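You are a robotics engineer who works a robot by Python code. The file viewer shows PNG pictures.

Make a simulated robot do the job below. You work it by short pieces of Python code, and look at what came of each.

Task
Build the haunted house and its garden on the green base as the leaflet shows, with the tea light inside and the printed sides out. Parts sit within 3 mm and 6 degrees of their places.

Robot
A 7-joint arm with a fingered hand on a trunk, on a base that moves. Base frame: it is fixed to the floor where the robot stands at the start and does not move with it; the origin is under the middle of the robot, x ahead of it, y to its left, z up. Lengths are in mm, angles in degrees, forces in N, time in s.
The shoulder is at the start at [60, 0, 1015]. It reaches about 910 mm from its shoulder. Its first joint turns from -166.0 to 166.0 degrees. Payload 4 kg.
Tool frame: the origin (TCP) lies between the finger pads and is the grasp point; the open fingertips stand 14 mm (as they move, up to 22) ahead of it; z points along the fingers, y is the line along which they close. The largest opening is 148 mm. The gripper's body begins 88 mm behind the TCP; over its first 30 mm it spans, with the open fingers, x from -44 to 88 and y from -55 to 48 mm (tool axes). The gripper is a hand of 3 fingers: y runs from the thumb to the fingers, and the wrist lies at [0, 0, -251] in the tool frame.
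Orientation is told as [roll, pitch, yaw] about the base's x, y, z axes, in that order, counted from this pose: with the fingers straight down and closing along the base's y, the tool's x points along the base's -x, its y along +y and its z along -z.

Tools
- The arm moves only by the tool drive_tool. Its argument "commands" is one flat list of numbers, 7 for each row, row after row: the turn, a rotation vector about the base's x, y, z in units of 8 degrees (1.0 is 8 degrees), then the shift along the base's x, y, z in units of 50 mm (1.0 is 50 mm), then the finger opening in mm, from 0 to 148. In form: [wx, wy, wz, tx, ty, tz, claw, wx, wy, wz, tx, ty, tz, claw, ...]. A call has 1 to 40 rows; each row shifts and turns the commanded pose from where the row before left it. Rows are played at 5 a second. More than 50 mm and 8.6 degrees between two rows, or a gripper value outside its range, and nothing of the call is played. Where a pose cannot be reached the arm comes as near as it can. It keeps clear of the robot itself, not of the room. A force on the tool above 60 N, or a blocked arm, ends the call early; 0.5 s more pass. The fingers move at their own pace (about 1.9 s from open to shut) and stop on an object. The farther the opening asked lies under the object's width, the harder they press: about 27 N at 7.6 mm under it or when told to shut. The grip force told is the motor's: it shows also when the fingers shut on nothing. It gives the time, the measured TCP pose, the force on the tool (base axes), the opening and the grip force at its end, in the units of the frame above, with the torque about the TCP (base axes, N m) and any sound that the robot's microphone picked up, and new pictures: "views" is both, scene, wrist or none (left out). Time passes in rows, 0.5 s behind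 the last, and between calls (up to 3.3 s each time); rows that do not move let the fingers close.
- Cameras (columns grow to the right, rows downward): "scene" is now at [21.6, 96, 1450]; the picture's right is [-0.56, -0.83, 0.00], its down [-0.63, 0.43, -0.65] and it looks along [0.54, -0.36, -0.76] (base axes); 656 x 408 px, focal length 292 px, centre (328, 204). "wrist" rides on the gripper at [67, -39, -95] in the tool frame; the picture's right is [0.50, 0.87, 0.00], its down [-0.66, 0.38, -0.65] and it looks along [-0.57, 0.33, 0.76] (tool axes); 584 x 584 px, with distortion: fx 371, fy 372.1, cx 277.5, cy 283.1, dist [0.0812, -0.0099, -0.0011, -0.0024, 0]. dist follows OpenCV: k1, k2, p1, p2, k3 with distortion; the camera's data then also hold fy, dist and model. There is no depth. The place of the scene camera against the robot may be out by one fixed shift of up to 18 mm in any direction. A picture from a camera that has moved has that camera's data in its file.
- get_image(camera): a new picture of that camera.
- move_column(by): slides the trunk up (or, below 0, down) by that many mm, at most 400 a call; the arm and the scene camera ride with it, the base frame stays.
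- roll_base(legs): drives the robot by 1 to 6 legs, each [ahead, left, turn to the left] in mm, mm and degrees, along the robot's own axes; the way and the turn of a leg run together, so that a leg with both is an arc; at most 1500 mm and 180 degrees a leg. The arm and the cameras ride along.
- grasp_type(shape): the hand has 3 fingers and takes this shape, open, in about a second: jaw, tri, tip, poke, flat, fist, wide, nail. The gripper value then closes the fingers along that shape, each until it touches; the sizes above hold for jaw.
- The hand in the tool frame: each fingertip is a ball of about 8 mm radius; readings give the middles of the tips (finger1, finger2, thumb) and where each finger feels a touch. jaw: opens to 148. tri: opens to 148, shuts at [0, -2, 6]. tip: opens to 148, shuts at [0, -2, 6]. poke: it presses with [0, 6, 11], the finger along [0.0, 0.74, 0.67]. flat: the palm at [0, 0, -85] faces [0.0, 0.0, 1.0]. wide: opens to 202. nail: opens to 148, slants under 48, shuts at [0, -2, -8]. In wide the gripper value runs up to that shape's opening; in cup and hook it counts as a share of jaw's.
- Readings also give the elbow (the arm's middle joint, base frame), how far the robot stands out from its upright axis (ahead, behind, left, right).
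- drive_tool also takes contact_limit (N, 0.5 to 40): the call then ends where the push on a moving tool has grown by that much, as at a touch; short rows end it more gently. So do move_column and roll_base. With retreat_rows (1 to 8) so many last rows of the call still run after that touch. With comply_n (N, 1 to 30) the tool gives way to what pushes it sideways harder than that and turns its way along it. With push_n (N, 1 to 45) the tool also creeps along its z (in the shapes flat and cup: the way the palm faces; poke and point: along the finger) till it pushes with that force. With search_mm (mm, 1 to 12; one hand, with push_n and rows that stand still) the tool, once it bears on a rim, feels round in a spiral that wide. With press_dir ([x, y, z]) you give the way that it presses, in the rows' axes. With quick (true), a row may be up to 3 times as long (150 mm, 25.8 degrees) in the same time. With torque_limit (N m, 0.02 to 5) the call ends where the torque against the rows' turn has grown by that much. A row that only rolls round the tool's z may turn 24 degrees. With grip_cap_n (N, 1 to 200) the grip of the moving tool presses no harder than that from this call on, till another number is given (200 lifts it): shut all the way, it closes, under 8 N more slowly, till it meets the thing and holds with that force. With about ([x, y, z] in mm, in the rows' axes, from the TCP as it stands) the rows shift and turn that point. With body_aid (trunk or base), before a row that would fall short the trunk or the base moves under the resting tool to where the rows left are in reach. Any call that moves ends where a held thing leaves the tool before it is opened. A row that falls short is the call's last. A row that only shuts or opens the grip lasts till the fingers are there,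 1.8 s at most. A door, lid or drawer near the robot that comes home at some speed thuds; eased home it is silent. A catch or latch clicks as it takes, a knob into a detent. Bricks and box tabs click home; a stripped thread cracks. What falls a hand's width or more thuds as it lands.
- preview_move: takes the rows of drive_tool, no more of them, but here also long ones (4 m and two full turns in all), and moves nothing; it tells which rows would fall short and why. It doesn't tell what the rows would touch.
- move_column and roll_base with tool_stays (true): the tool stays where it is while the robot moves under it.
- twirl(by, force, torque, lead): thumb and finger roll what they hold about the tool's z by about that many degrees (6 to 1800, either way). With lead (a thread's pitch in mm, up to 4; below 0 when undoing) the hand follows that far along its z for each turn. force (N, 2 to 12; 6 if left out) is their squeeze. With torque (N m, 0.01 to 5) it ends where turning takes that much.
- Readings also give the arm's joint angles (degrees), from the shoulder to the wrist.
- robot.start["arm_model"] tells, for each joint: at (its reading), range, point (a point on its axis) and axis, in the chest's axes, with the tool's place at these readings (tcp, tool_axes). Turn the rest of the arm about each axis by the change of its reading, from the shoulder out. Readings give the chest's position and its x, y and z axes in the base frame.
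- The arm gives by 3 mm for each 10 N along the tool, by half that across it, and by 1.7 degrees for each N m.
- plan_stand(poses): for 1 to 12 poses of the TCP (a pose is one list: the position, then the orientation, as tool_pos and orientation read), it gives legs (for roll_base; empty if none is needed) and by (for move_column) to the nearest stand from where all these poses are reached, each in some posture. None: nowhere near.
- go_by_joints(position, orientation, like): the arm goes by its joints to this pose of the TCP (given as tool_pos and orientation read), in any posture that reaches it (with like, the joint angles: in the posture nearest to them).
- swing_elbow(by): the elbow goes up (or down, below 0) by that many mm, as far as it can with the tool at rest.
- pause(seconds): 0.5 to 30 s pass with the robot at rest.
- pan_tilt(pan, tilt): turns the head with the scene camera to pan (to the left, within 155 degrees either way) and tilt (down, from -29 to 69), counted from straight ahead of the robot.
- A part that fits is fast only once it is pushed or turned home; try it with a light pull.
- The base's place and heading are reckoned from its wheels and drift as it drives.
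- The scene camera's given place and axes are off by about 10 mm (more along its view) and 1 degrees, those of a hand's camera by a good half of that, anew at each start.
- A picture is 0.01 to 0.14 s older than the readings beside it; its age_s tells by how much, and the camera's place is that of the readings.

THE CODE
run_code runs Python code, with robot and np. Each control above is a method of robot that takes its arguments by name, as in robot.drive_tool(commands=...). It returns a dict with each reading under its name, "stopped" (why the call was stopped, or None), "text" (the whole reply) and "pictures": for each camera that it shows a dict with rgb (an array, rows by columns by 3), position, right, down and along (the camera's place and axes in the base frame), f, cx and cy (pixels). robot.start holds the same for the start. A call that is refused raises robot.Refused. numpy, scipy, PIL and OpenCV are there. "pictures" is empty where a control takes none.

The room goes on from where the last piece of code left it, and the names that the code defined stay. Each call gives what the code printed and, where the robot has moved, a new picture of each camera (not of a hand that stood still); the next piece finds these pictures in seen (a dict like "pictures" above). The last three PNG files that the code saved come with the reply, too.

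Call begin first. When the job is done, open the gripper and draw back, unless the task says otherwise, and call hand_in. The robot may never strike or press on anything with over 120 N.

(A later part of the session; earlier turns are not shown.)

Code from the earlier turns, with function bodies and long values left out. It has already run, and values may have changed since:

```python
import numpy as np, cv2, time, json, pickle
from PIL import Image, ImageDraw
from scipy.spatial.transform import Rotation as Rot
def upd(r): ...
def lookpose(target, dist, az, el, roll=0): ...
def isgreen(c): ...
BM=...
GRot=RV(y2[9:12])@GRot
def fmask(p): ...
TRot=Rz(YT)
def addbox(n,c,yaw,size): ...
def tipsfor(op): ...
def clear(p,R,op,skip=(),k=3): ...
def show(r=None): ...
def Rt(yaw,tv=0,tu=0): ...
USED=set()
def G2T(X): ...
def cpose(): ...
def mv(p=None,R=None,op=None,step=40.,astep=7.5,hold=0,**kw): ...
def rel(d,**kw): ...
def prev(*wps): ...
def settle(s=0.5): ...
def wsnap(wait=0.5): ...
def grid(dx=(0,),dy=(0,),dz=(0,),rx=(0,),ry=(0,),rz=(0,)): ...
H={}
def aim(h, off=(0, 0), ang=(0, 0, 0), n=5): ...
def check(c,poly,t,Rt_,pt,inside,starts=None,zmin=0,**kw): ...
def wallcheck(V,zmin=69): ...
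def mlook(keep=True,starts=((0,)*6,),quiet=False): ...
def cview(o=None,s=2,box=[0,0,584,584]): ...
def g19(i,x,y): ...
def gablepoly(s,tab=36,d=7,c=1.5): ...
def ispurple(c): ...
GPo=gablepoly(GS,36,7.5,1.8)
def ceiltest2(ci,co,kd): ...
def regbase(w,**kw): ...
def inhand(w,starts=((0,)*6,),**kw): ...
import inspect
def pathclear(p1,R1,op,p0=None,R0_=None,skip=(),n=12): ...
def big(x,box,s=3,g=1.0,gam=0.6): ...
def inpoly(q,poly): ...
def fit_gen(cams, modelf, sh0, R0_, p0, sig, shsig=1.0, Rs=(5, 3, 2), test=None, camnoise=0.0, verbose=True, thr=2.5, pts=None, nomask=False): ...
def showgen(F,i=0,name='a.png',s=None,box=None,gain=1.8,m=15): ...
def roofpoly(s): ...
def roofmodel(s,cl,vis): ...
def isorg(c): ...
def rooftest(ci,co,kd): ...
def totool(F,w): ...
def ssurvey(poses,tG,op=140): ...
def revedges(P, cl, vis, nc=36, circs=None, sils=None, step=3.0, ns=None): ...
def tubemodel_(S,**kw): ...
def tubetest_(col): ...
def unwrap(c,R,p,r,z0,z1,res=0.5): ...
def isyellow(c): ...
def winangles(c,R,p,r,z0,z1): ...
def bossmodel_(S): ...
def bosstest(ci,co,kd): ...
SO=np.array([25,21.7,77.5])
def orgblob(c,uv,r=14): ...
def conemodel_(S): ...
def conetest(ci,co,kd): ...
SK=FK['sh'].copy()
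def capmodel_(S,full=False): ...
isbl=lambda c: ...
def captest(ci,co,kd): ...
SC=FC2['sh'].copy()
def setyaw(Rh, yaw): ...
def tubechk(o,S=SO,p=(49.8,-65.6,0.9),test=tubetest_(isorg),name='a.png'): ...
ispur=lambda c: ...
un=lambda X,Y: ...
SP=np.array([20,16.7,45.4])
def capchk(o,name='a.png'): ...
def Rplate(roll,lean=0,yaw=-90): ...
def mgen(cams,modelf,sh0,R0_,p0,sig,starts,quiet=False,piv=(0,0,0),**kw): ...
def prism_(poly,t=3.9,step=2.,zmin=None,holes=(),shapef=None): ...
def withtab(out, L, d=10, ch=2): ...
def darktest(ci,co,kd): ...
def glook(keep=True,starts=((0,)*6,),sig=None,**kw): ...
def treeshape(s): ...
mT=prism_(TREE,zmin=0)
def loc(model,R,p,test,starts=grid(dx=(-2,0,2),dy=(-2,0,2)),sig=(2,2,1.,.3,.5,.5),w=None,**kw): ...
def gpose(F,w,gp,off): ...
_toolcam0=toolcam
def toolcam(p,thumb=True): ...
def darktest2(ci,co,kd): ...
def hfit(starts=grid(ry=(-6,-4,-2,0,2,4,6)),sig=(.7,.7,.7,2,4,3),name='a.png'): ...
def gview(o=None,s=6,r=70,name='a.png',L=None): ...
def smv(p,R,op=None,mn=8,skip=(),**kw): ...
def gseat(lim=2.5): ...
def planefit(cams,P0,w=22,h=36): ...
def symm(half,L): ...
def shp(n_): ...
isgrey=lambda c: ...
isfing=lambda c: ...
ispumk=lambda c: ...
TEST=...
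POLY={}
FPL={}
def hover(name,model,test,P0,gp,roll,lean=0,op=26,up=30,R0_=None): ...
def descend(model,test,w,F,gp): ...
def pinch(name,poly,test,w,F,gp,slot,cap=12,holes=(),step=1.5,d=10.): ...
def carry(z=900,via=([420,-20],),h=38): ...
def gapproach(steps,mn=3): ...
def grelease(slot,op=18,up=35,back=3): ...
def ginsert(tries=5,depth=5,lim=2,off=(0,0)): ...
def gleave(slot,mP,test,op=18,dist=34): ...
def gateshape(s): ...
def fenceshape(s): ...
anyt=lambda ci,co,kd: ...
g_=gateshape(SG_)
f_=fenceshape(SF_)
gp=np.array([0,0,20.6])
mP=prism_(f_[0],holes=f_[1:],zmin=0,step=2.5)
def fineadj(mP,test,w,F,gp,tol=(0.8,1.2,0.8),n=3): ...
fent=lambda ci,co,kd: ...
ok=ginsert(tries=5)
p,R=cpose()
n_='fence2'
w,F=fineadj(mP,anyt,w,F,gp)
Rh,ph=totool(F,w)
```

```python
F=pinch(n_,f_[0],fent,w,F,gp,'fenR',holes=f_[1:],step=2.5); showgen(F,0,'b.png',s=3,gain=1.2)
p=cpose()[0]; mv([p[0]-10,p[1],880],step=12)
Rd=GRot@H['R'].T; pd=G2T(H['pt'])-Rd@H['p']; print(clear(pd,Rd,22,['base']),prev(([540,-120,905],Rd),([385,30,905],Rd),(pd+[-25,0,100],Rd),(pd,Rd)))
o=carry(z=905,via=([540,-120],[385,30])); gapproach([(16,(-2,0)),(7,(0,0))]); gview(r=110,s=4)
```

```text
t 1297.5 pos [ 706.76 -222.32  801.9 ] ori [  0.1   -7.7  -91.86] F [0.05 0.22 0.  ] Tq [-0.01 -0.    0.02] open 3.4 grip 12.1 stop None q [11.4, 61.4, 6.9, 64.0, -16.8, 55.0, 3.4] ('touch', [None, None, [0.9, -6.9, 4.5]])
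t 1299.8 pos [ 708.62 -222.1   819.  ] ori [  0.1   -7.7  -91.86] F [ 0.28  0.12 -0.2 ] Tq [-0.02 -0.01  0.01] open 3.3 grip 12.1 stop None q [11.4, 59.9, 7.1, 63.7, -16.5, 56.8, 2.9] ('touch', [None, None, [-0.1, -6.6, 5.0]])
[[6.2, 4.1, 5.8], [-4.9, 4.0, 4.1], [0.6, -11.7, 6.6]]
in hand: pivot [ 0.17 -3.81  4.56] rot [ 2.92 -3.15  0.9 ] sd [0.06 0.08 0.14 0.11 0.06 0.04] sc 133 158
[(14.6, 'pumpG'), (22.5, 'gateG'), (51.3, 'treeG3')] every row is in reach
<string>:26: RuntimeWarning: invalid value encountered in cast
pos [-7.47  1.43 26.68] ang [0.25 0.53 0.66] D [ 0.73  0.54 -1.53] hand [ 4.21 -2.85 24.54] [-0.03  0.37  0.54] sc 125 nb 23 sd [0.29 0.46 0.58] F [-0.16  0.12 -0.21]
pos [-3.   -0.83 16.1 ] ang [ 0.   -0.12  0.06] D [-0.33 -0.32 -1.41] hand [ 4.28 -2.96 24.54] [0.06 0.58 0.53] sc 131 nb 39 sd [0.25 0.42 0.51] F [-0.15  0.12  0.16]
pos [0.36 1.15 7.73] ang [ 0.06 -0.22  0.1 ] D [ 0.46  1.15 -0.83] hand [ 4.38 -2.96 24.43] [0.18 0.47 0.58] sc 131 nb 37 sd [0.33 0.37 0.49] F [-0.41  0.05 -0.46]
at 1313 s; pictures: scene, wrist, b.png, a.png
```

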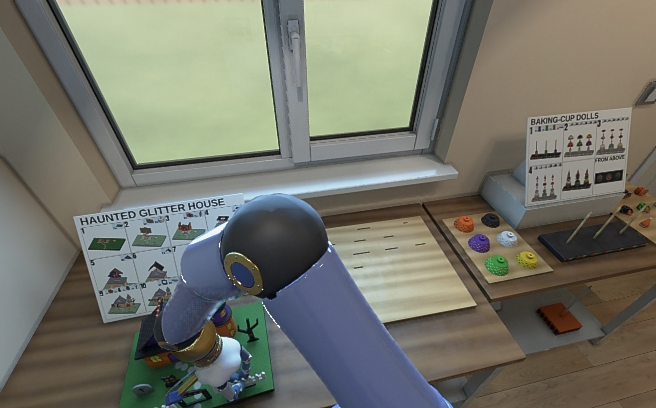

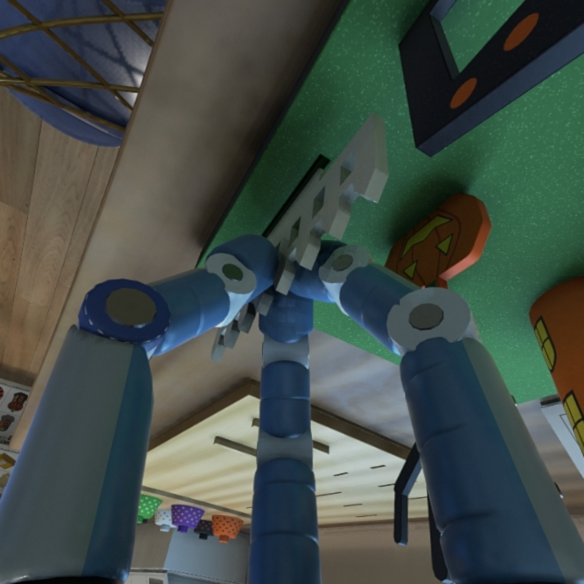

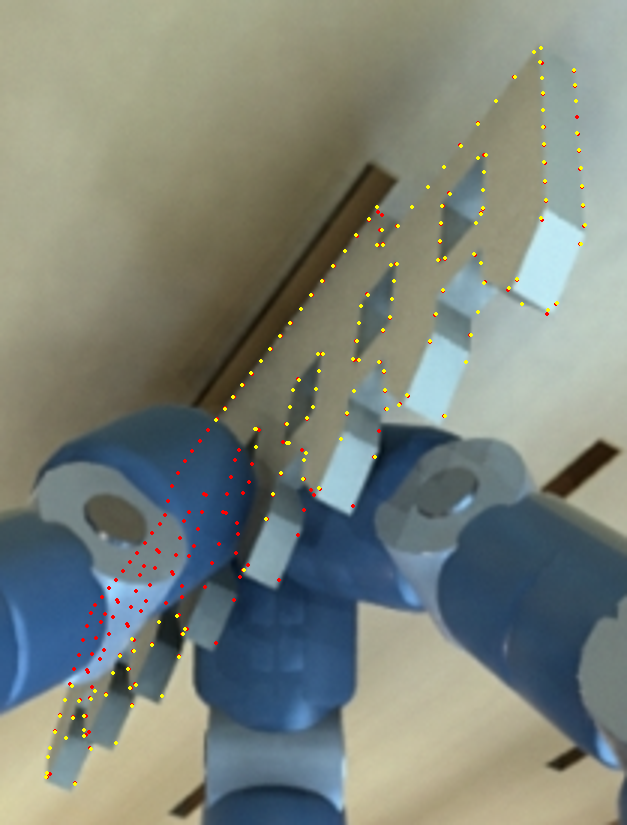

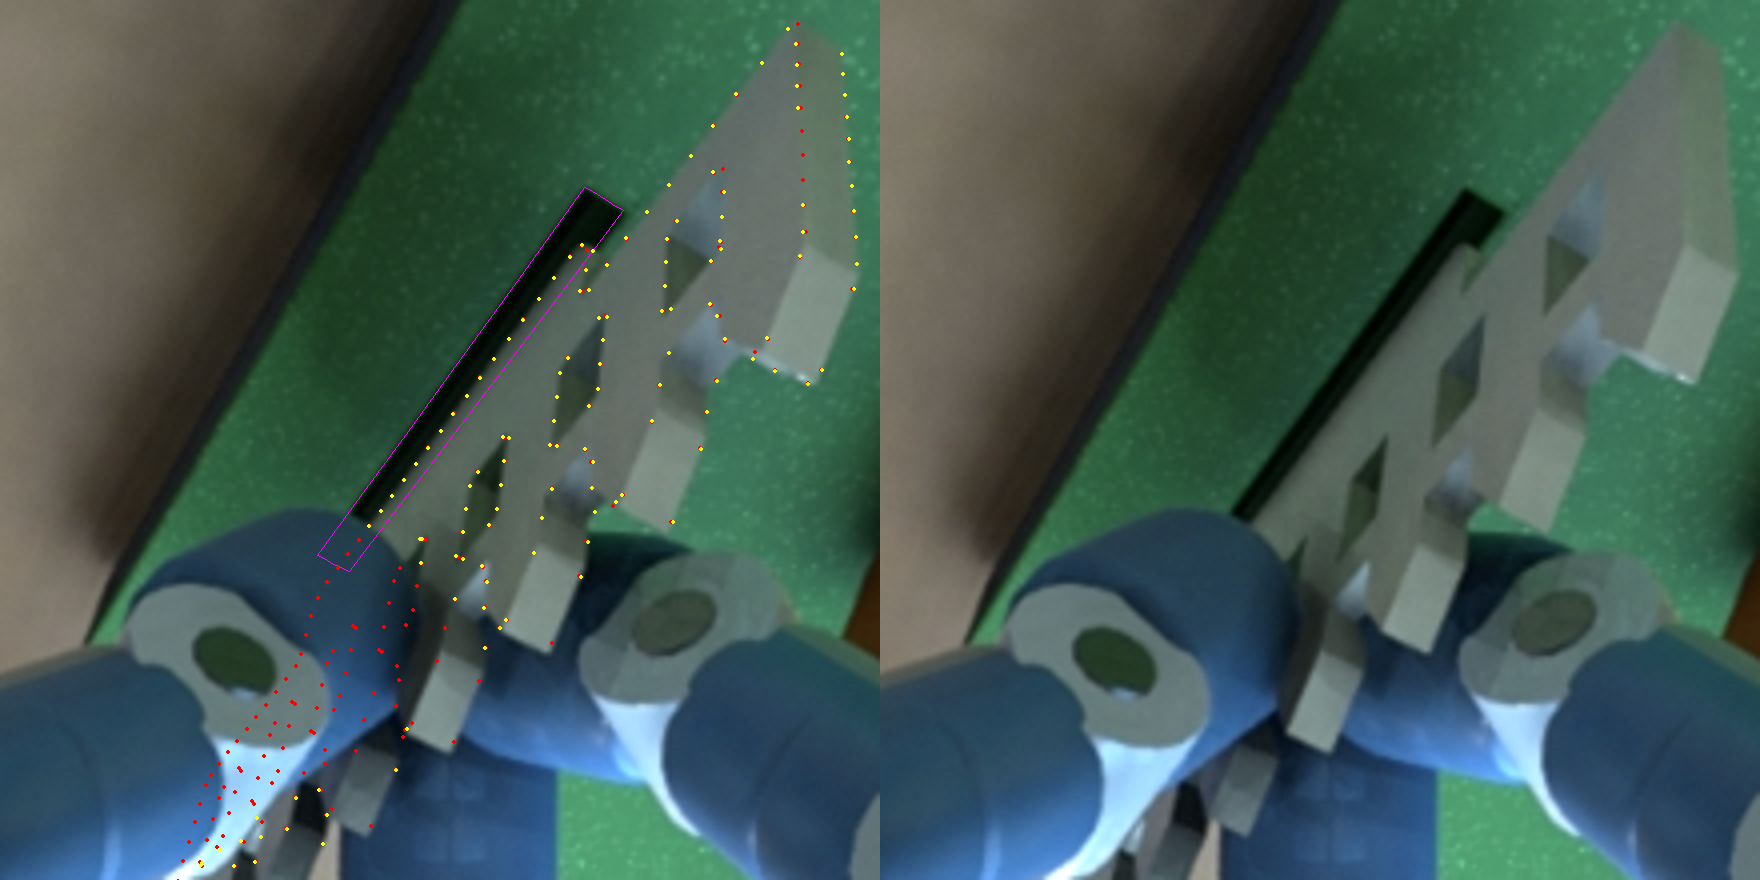

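```python
p,R=aim(-10,n=3); print(clear(p,R,22,['base']))
ok=ginsert(tries=5)
if ok: print('seated',gseat())
gview(r=110,s=4)
```

```text
[(15.0, 'pumpG'), (23.0, 'gateG'), (52.2, 'treeG3')]
pos [-0.99 -0.39  2.13] ang [ 0.06 -0.19  0.08] D [-0.83  0.05 -1.93] hand [ 4.35 -2.97 24.41] [0.14 0.51 0.57] sc 129 nb 21 sd [0.32 0.36 0.75] F [ 0.05 -0.27 -0.17]
pos [-0.46  0.03 -5.38] ang [ 1.04 -0.79  0.  ] D [-0.98 -0.08 -1.71] hand [ 4.62 -2.64 24.44] [ 1.11 -0.13  0.5 ] sc 116 nb 23 sd [0.21 0.28 0.48] F [0.81 0.84 0.43]
IN at try 1
pos [-2.44  0.4  -9.51] ang [ 0.29 -0.22 -1.03] D [-2.66  0.63 -1.19] hand [ 4.28 -2.86 24.36] [0.26 0.51 0.52] sc 117 nb 5 sd [0.39 0.34 0.65] F [ 0.54 -0.11  1.18]
seated True
at 1319 s; pictures: scene, wrist, a.png
```

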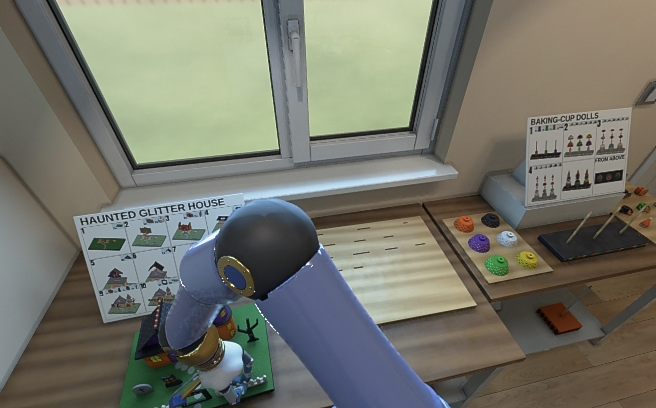

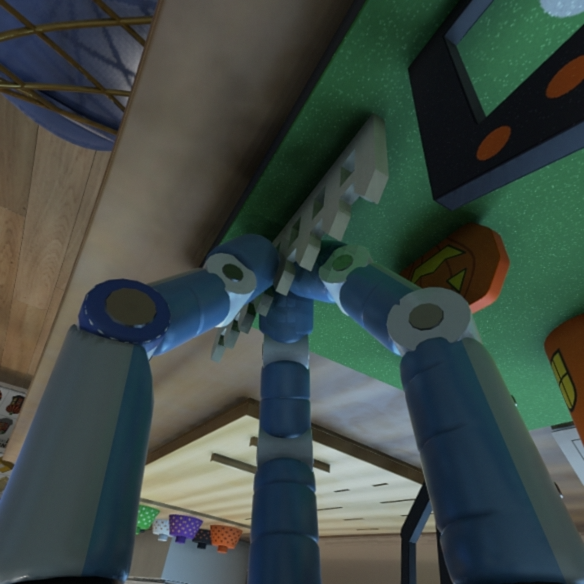

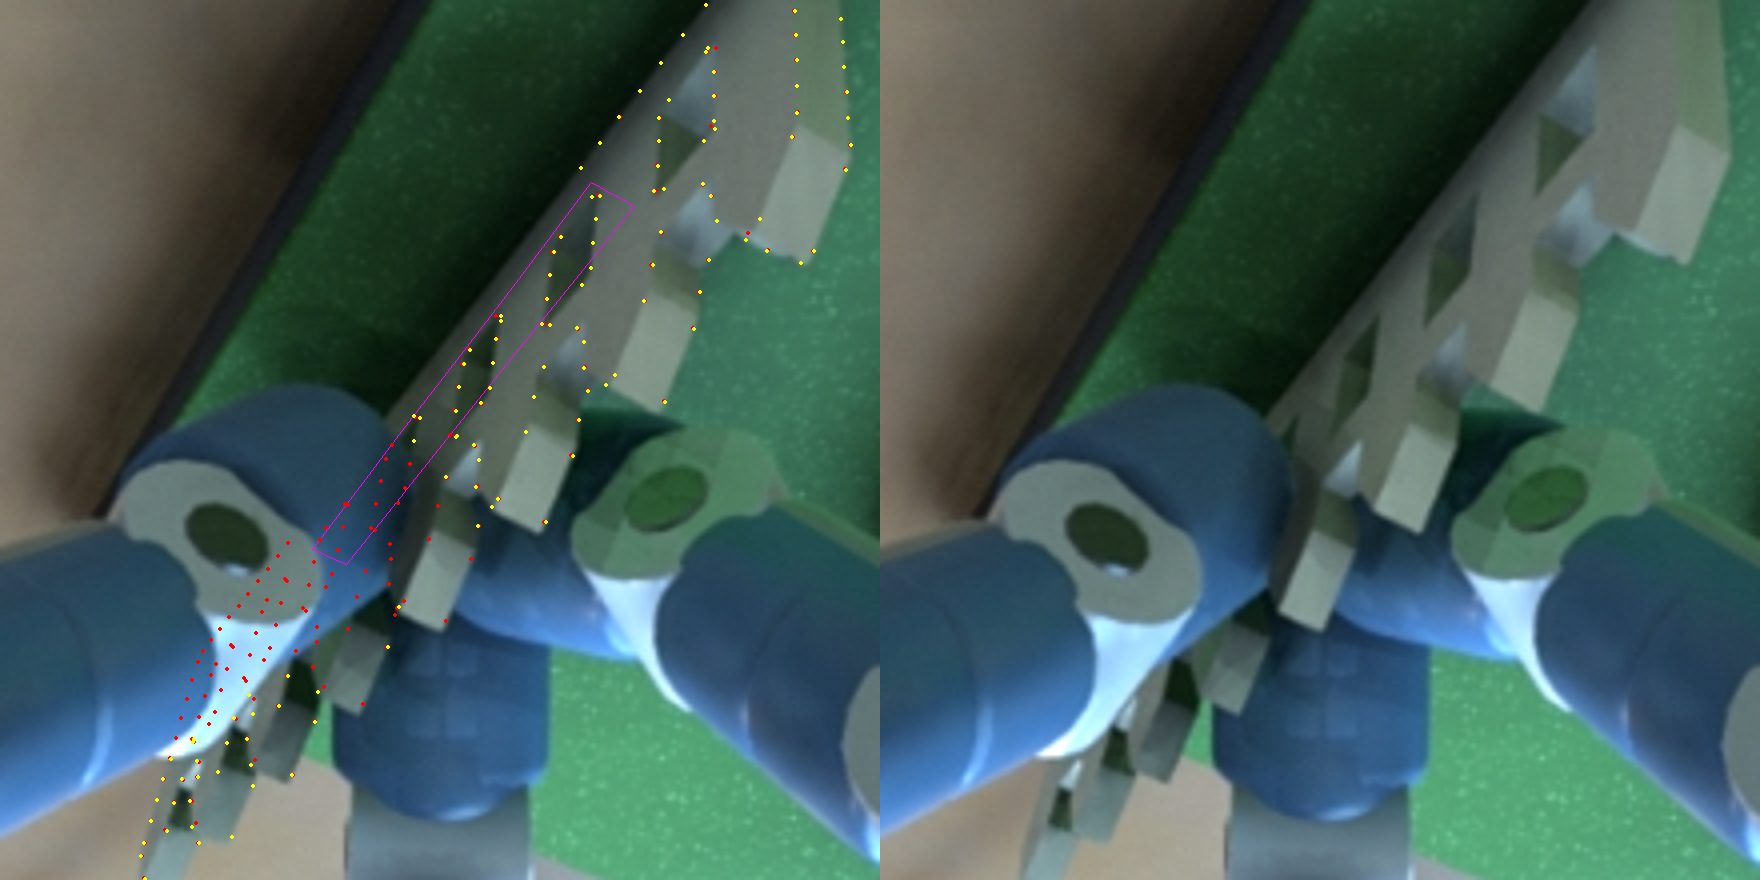

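```python
rel([0,0,0.3]); rel([0,0,0],op=22,hold=3); USED.add('fenR'); r=rel([0,2,45],step=6,contact_limit=2.5,hold=1); show(); H.clear()
addbox('fenRG',G2T([-95,-98,0]),3.22,[4,110,34])
p,R=cpose(); smv(p+[-15,-10,70],R,mn=8,step=15); mv(op=140,hold=5)
FV=[]
for tG,d,az,el in [([-40,-40,30],330,55,45),([-30,0,40],340,10,48),([-40,60,30],310,-25,48)]:
    p,R=lookpose(G2T(tG),d,az,el); t=prev((p,R)); print(p,t[:60],pathclear(p,R,140))
    if t.startswith('every'):
        smv(p,R,mn=12); w=wsnap(); FV.append(regbase(w,coarse=3))
for i,x in enumerate(FV): big(x,(40,20,544,480),2,gam=.7).save(f'r{i}.png')
```

```text
t 1323.8 pos [389.15 166.41 851.  ] ori [ -2.2  -10.7  -87.46] F [ 0.7  0.4 -0.2] Tq [ 0.02 -0.    0.  ] open 21.4 grip 0.0 stop None q [-34.1, 33.6, 18.0, 113.0, -21.5, 46.4, 64.2]
[355.93 111.44 951.39] every row is in reach (52.3, 'gateG', np.float64(0.08))
reg [ 1.6  -1.69 -0.86  0.11  0.05  0.1 ] sd [0.43 0.33 0.43 0.07 0.07 0.05] n [0, 71, 0, 96] med 0.04
[308.48 243.53 975.98] every row is in reach (99.1, 'coneT', np.float64(0.17))
reg [ 0.87 -0.15  1.29 -0.08  0.16  0.12] sd [0.37 0.35 0.44 0.06 0.08 0.04] n [0, 51, 0, 98] med 0.08
[325.66 377.2  943.69] every row is in reach (80.7, 'hfin', np.float64(0.75))
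reg [ 1.32  0.05  0.15 -0.14 -0.05  0.01] sd [0.39 0.41 0.36 0.07 0.08 0.05] n [0, 57, 0, 91] med 0.05
at 1336 s; pictures: scene, wrist, r0.png, r1.png, r2.png
```

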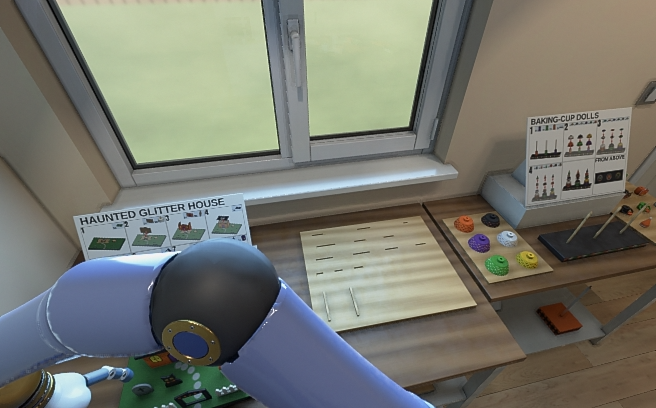

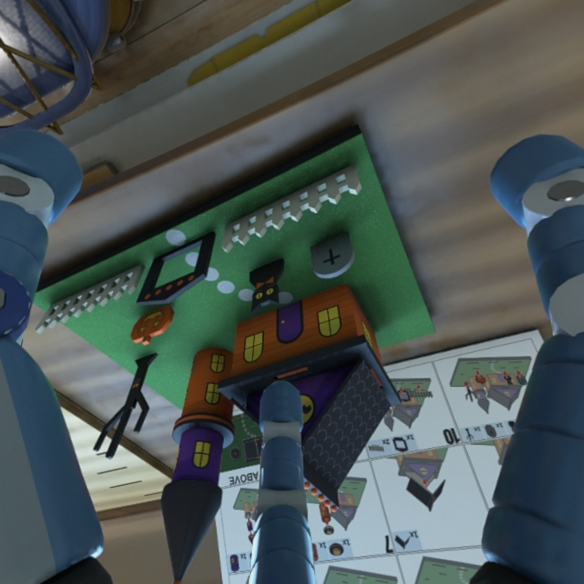

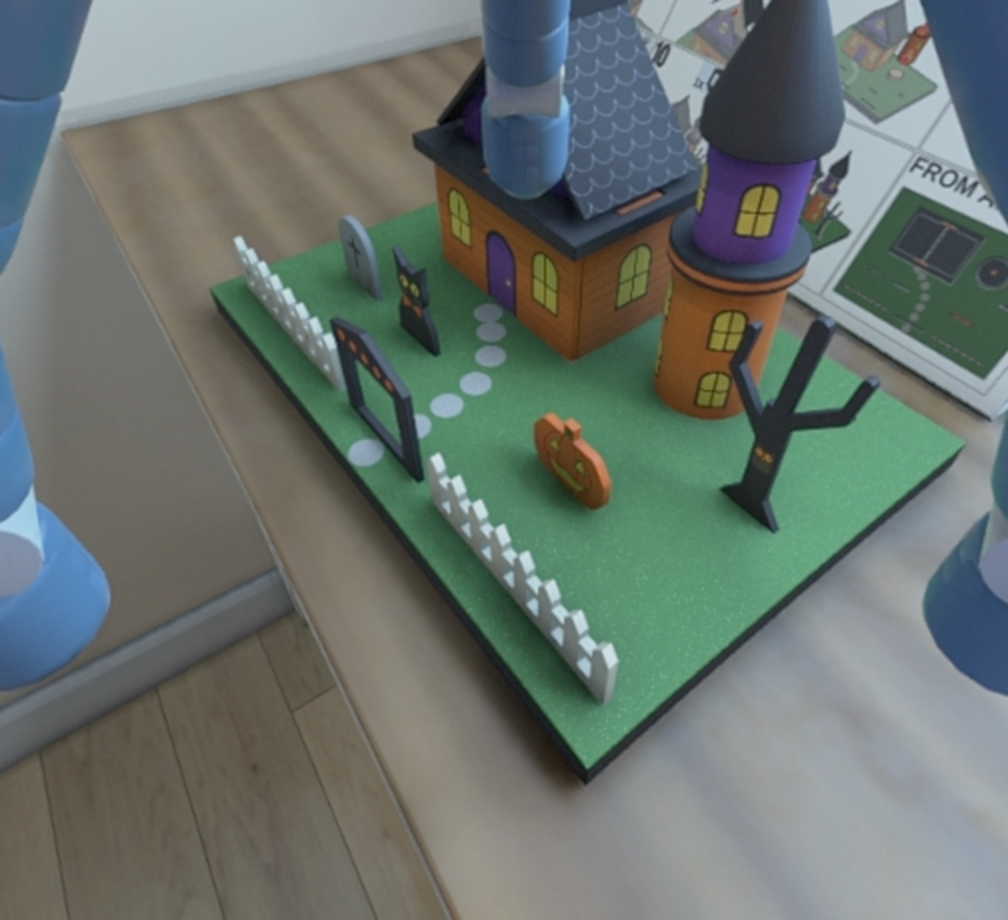

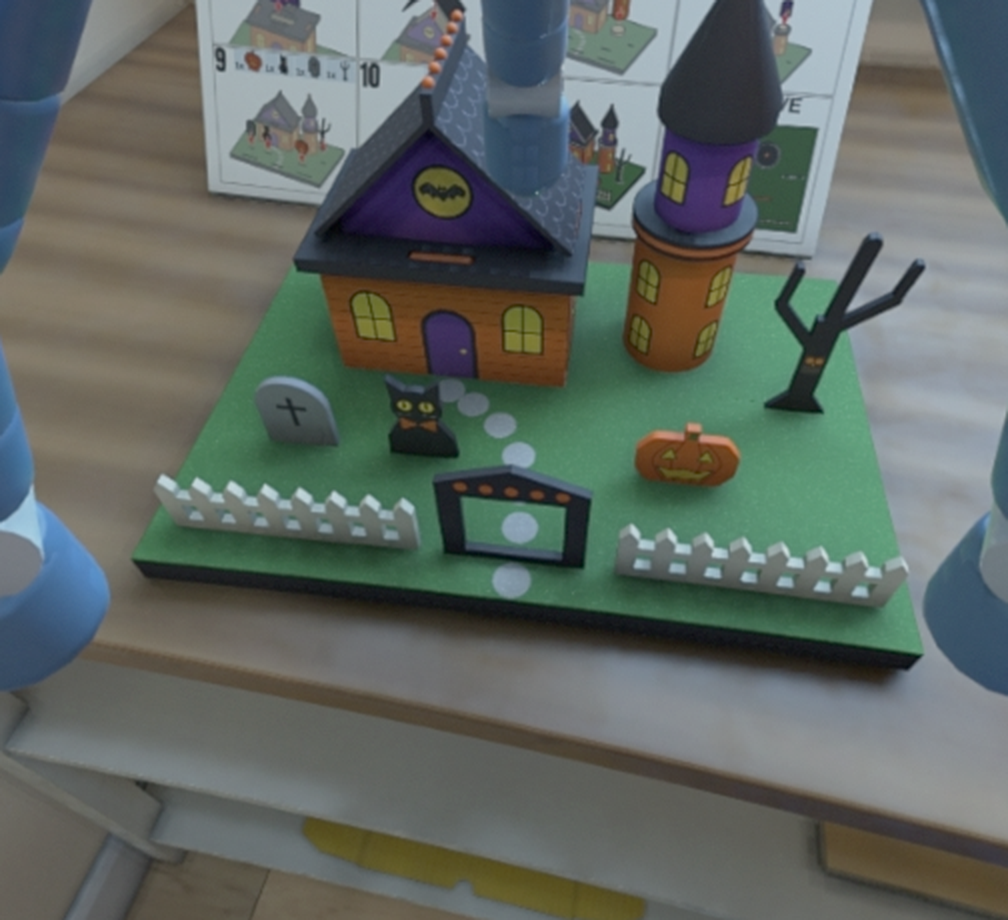

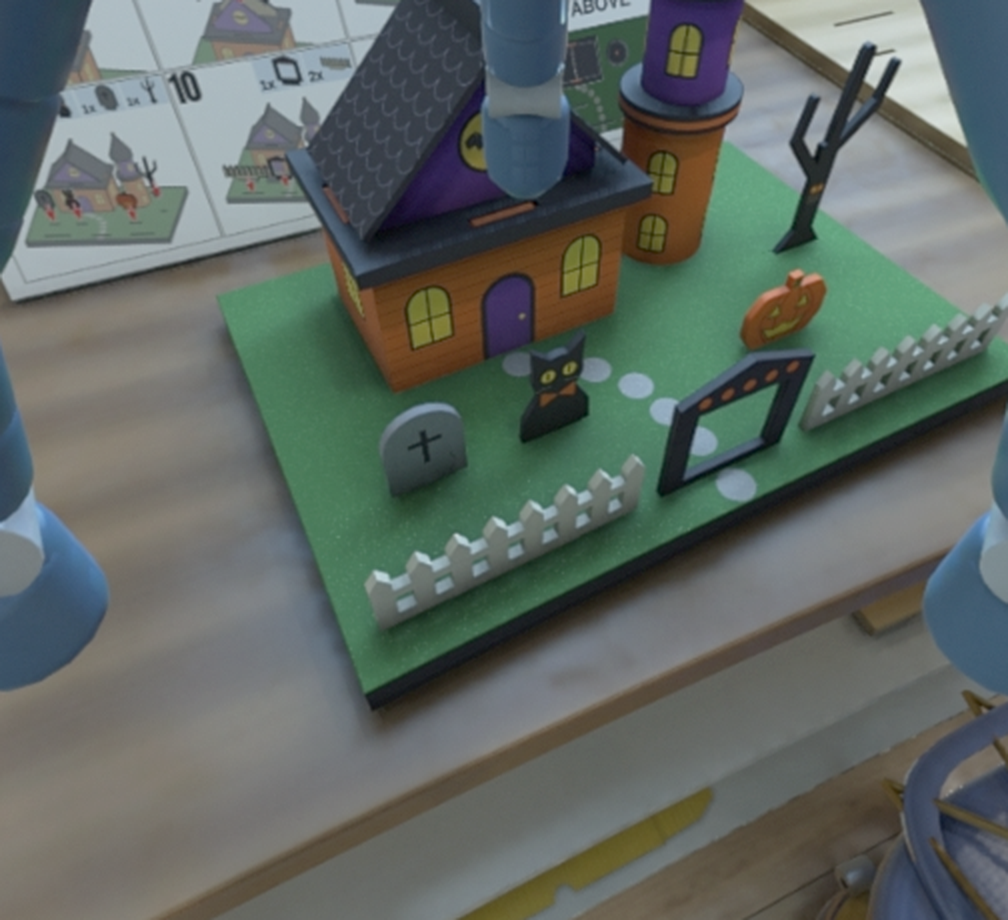

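```python
for c in FV: c.pop('_m',None); c['_m']=fmask(c['kin'])
def meas(name,model,test,p,sig=(2,2,2,2,3,2),cams=FV,Rs=(3,2,1.5)):
    F=mgen(cams,model,[],np.eye(3),p,sig,grid(dz=(0,1.5)),test=test,quiet=True,Rs=Rs)
    print('%-8s off'%name,F['p']-np.array(p),'ang',Rot.from_matrix(F['R']).as_rotvec(degrees=True),'n',[len(e[0]) for e in F['E']],'inl %.2f'%(F['score']/sum(len(e[0]) for e in F['E']))); return F
rs=(2,2,2,2,2,.01); M={}
M['roof']=meas('roof',roofmodel,rooftest,[48,48,139.6])
M['tO']=meas('tubeO',tubemodel_(SO),tubetest_(isorg),[50,-66,0.9],rs)
M['cap']=meas('cap',capmodel_(SC),lambda ci,co,kd:captest(ci,co,kd)&((kd<40)|(kd==102)),[50,-66,70.75],rs)
M['tP']=meas('tubeP',tubemodel_(SP),lambda ci,co,kd:tubetest_(ispur)(ci,co,kd)&((kd<10)|(kd>=100)),[50,-66,88.1],rs)
M['cone']=meas('cone',conemodel_(SK),conetest,[50,-66,126.1],rs)
M['tree']=meas('tree',mT,darktest2,[8,-130,0])
for n_ in('pump','cat','grave'): M[n_]=meas(n_,prism_(POLY[n_],zmin=0,step=1.5),TEST[n_],[BM[n_][0],BM[n_][1],0])
M['gate']=meas('gate',prism_(g_[0],holes=g_[1:],zmin=0,step=2),TEST['gate'],[-95,0,0])
for n_ in('fenL','fenR'): M[n_]=meas(n_,prism_(f_[0],holes=f_[1:],zmin=0,step=2.5),fent,[BM[n_][0],BM[n_][1],0])
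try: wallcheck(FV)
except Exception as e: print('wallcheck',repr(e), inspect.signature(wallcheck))
try: check(FV,GPo,3.95,np.eye(3),np.array([24,48,78.]),ispurple)
except Exception as e: print(repr(e))
```

```text
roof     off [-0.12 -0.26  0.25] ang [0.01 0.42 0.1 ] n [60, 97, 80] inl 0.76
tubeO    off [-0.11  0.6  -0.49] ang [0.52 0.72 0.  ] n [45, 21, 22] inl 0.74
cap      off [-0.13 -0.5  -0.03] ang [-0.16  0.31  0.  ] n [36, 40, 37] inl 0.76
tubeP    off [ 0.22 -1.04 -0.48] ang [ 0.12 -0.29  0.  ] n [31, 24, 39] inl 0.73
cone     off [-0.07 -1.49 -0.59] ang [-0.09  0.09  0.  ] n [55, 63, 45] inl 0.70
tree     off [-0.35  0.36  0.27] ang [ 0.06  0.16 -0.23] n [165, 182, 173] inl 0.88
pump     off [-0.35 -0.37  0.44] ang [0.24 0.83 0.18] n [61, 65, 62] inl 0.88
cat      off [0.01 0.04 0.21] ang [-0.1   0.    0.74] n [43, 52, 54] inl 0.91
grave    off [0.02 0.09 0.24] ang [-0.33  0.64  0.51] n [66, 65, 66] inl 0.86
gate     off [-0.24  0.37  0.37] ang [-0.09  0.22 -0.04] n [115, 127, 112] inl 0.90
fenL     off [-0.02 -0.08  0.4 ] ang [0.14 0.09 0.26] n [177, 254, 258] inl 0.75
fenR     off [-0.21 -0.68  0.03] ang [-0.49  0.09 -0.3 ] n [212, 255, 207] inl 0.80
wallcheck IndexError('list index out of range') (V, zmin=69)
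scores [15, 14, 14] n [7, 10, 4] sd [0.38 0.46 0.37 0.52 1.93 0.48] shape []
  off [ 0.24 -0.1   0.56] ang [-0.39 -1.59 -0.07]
at 1336 s; pictures: none, as the robot has not moved
```

```python
p,R=cpose(); smv([320,250,1040],Rt(-30,0),mn=20); smv([420,-200,1020],Rt(-30,0),mn=20); settle(2); show()
r=robot.pan_tilt(pan=35,tilt=52); upd(r); a=r['pictures']['scene']['rgb']
Image.fromarray(a[90:330,170:490]).resize((1280,960),Image.LANCZOS).save('a.png')
```

```text
t 1342.5 pos [ 419.71 -201.92 1018.2 ] ori [ -0.1    0.   -29.86] F [0.09 0.1  0.02] Tq [-0.05 -0.01  0.02] open 139.5 grip 0.0 stop None q [9.5, -1.9, -7.6, 124.6, -0.4, 57.2, -77.0]
at 1344 s; pictures: scene, wrist, a.png
```

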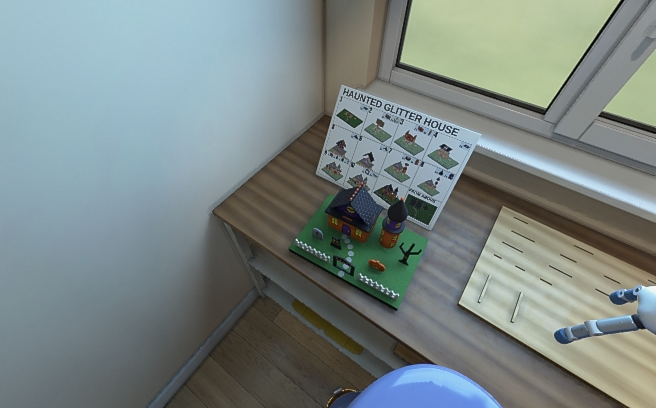

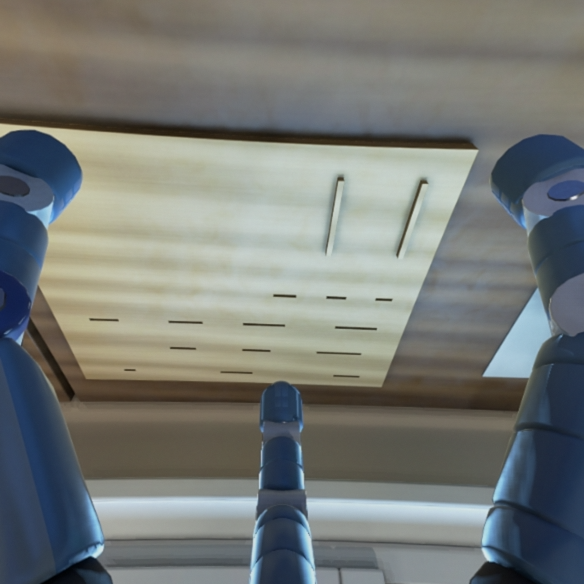

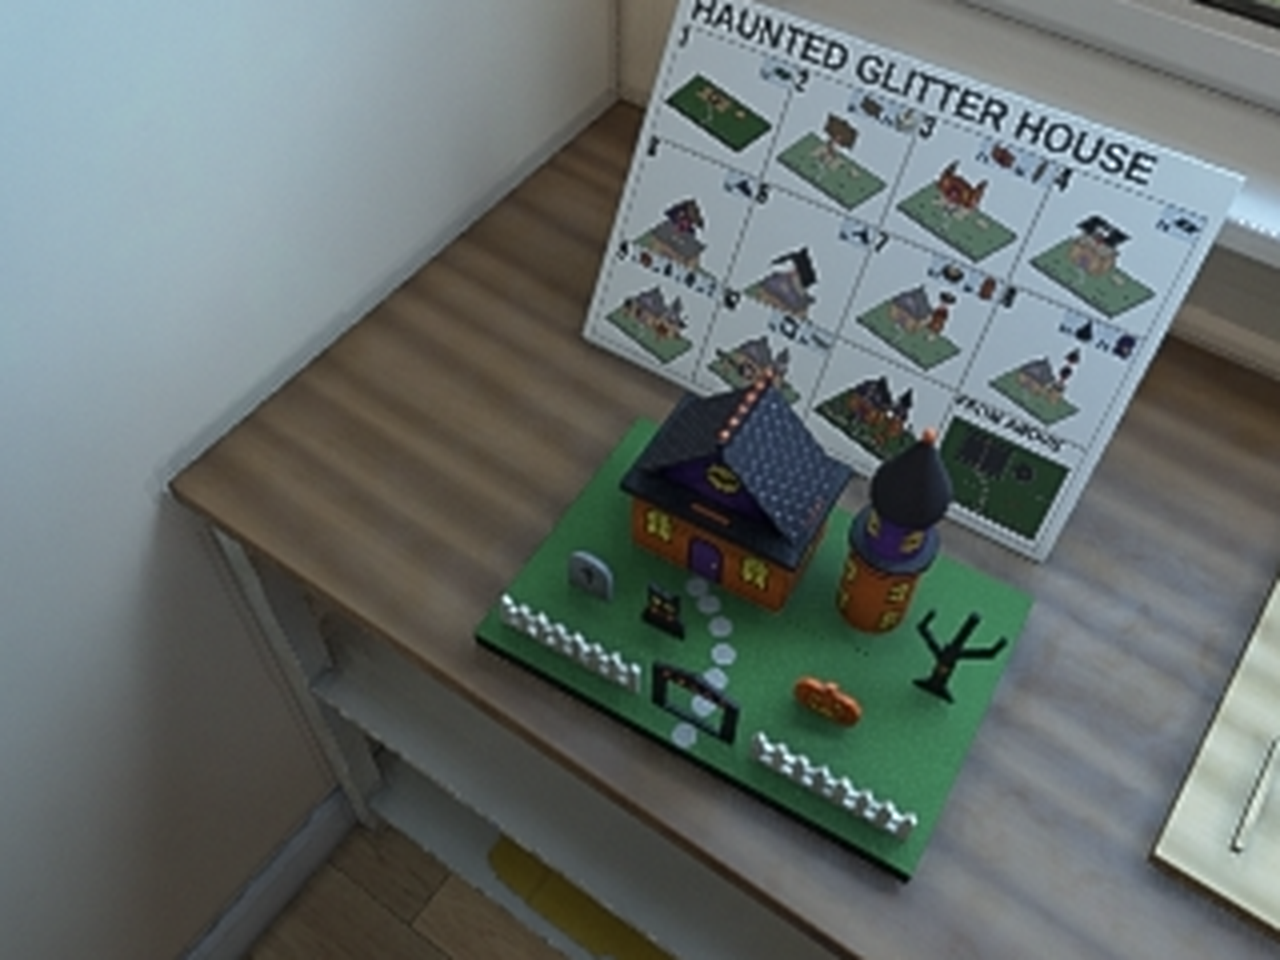

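Request:
hand_in()

```text
Handed in.
```

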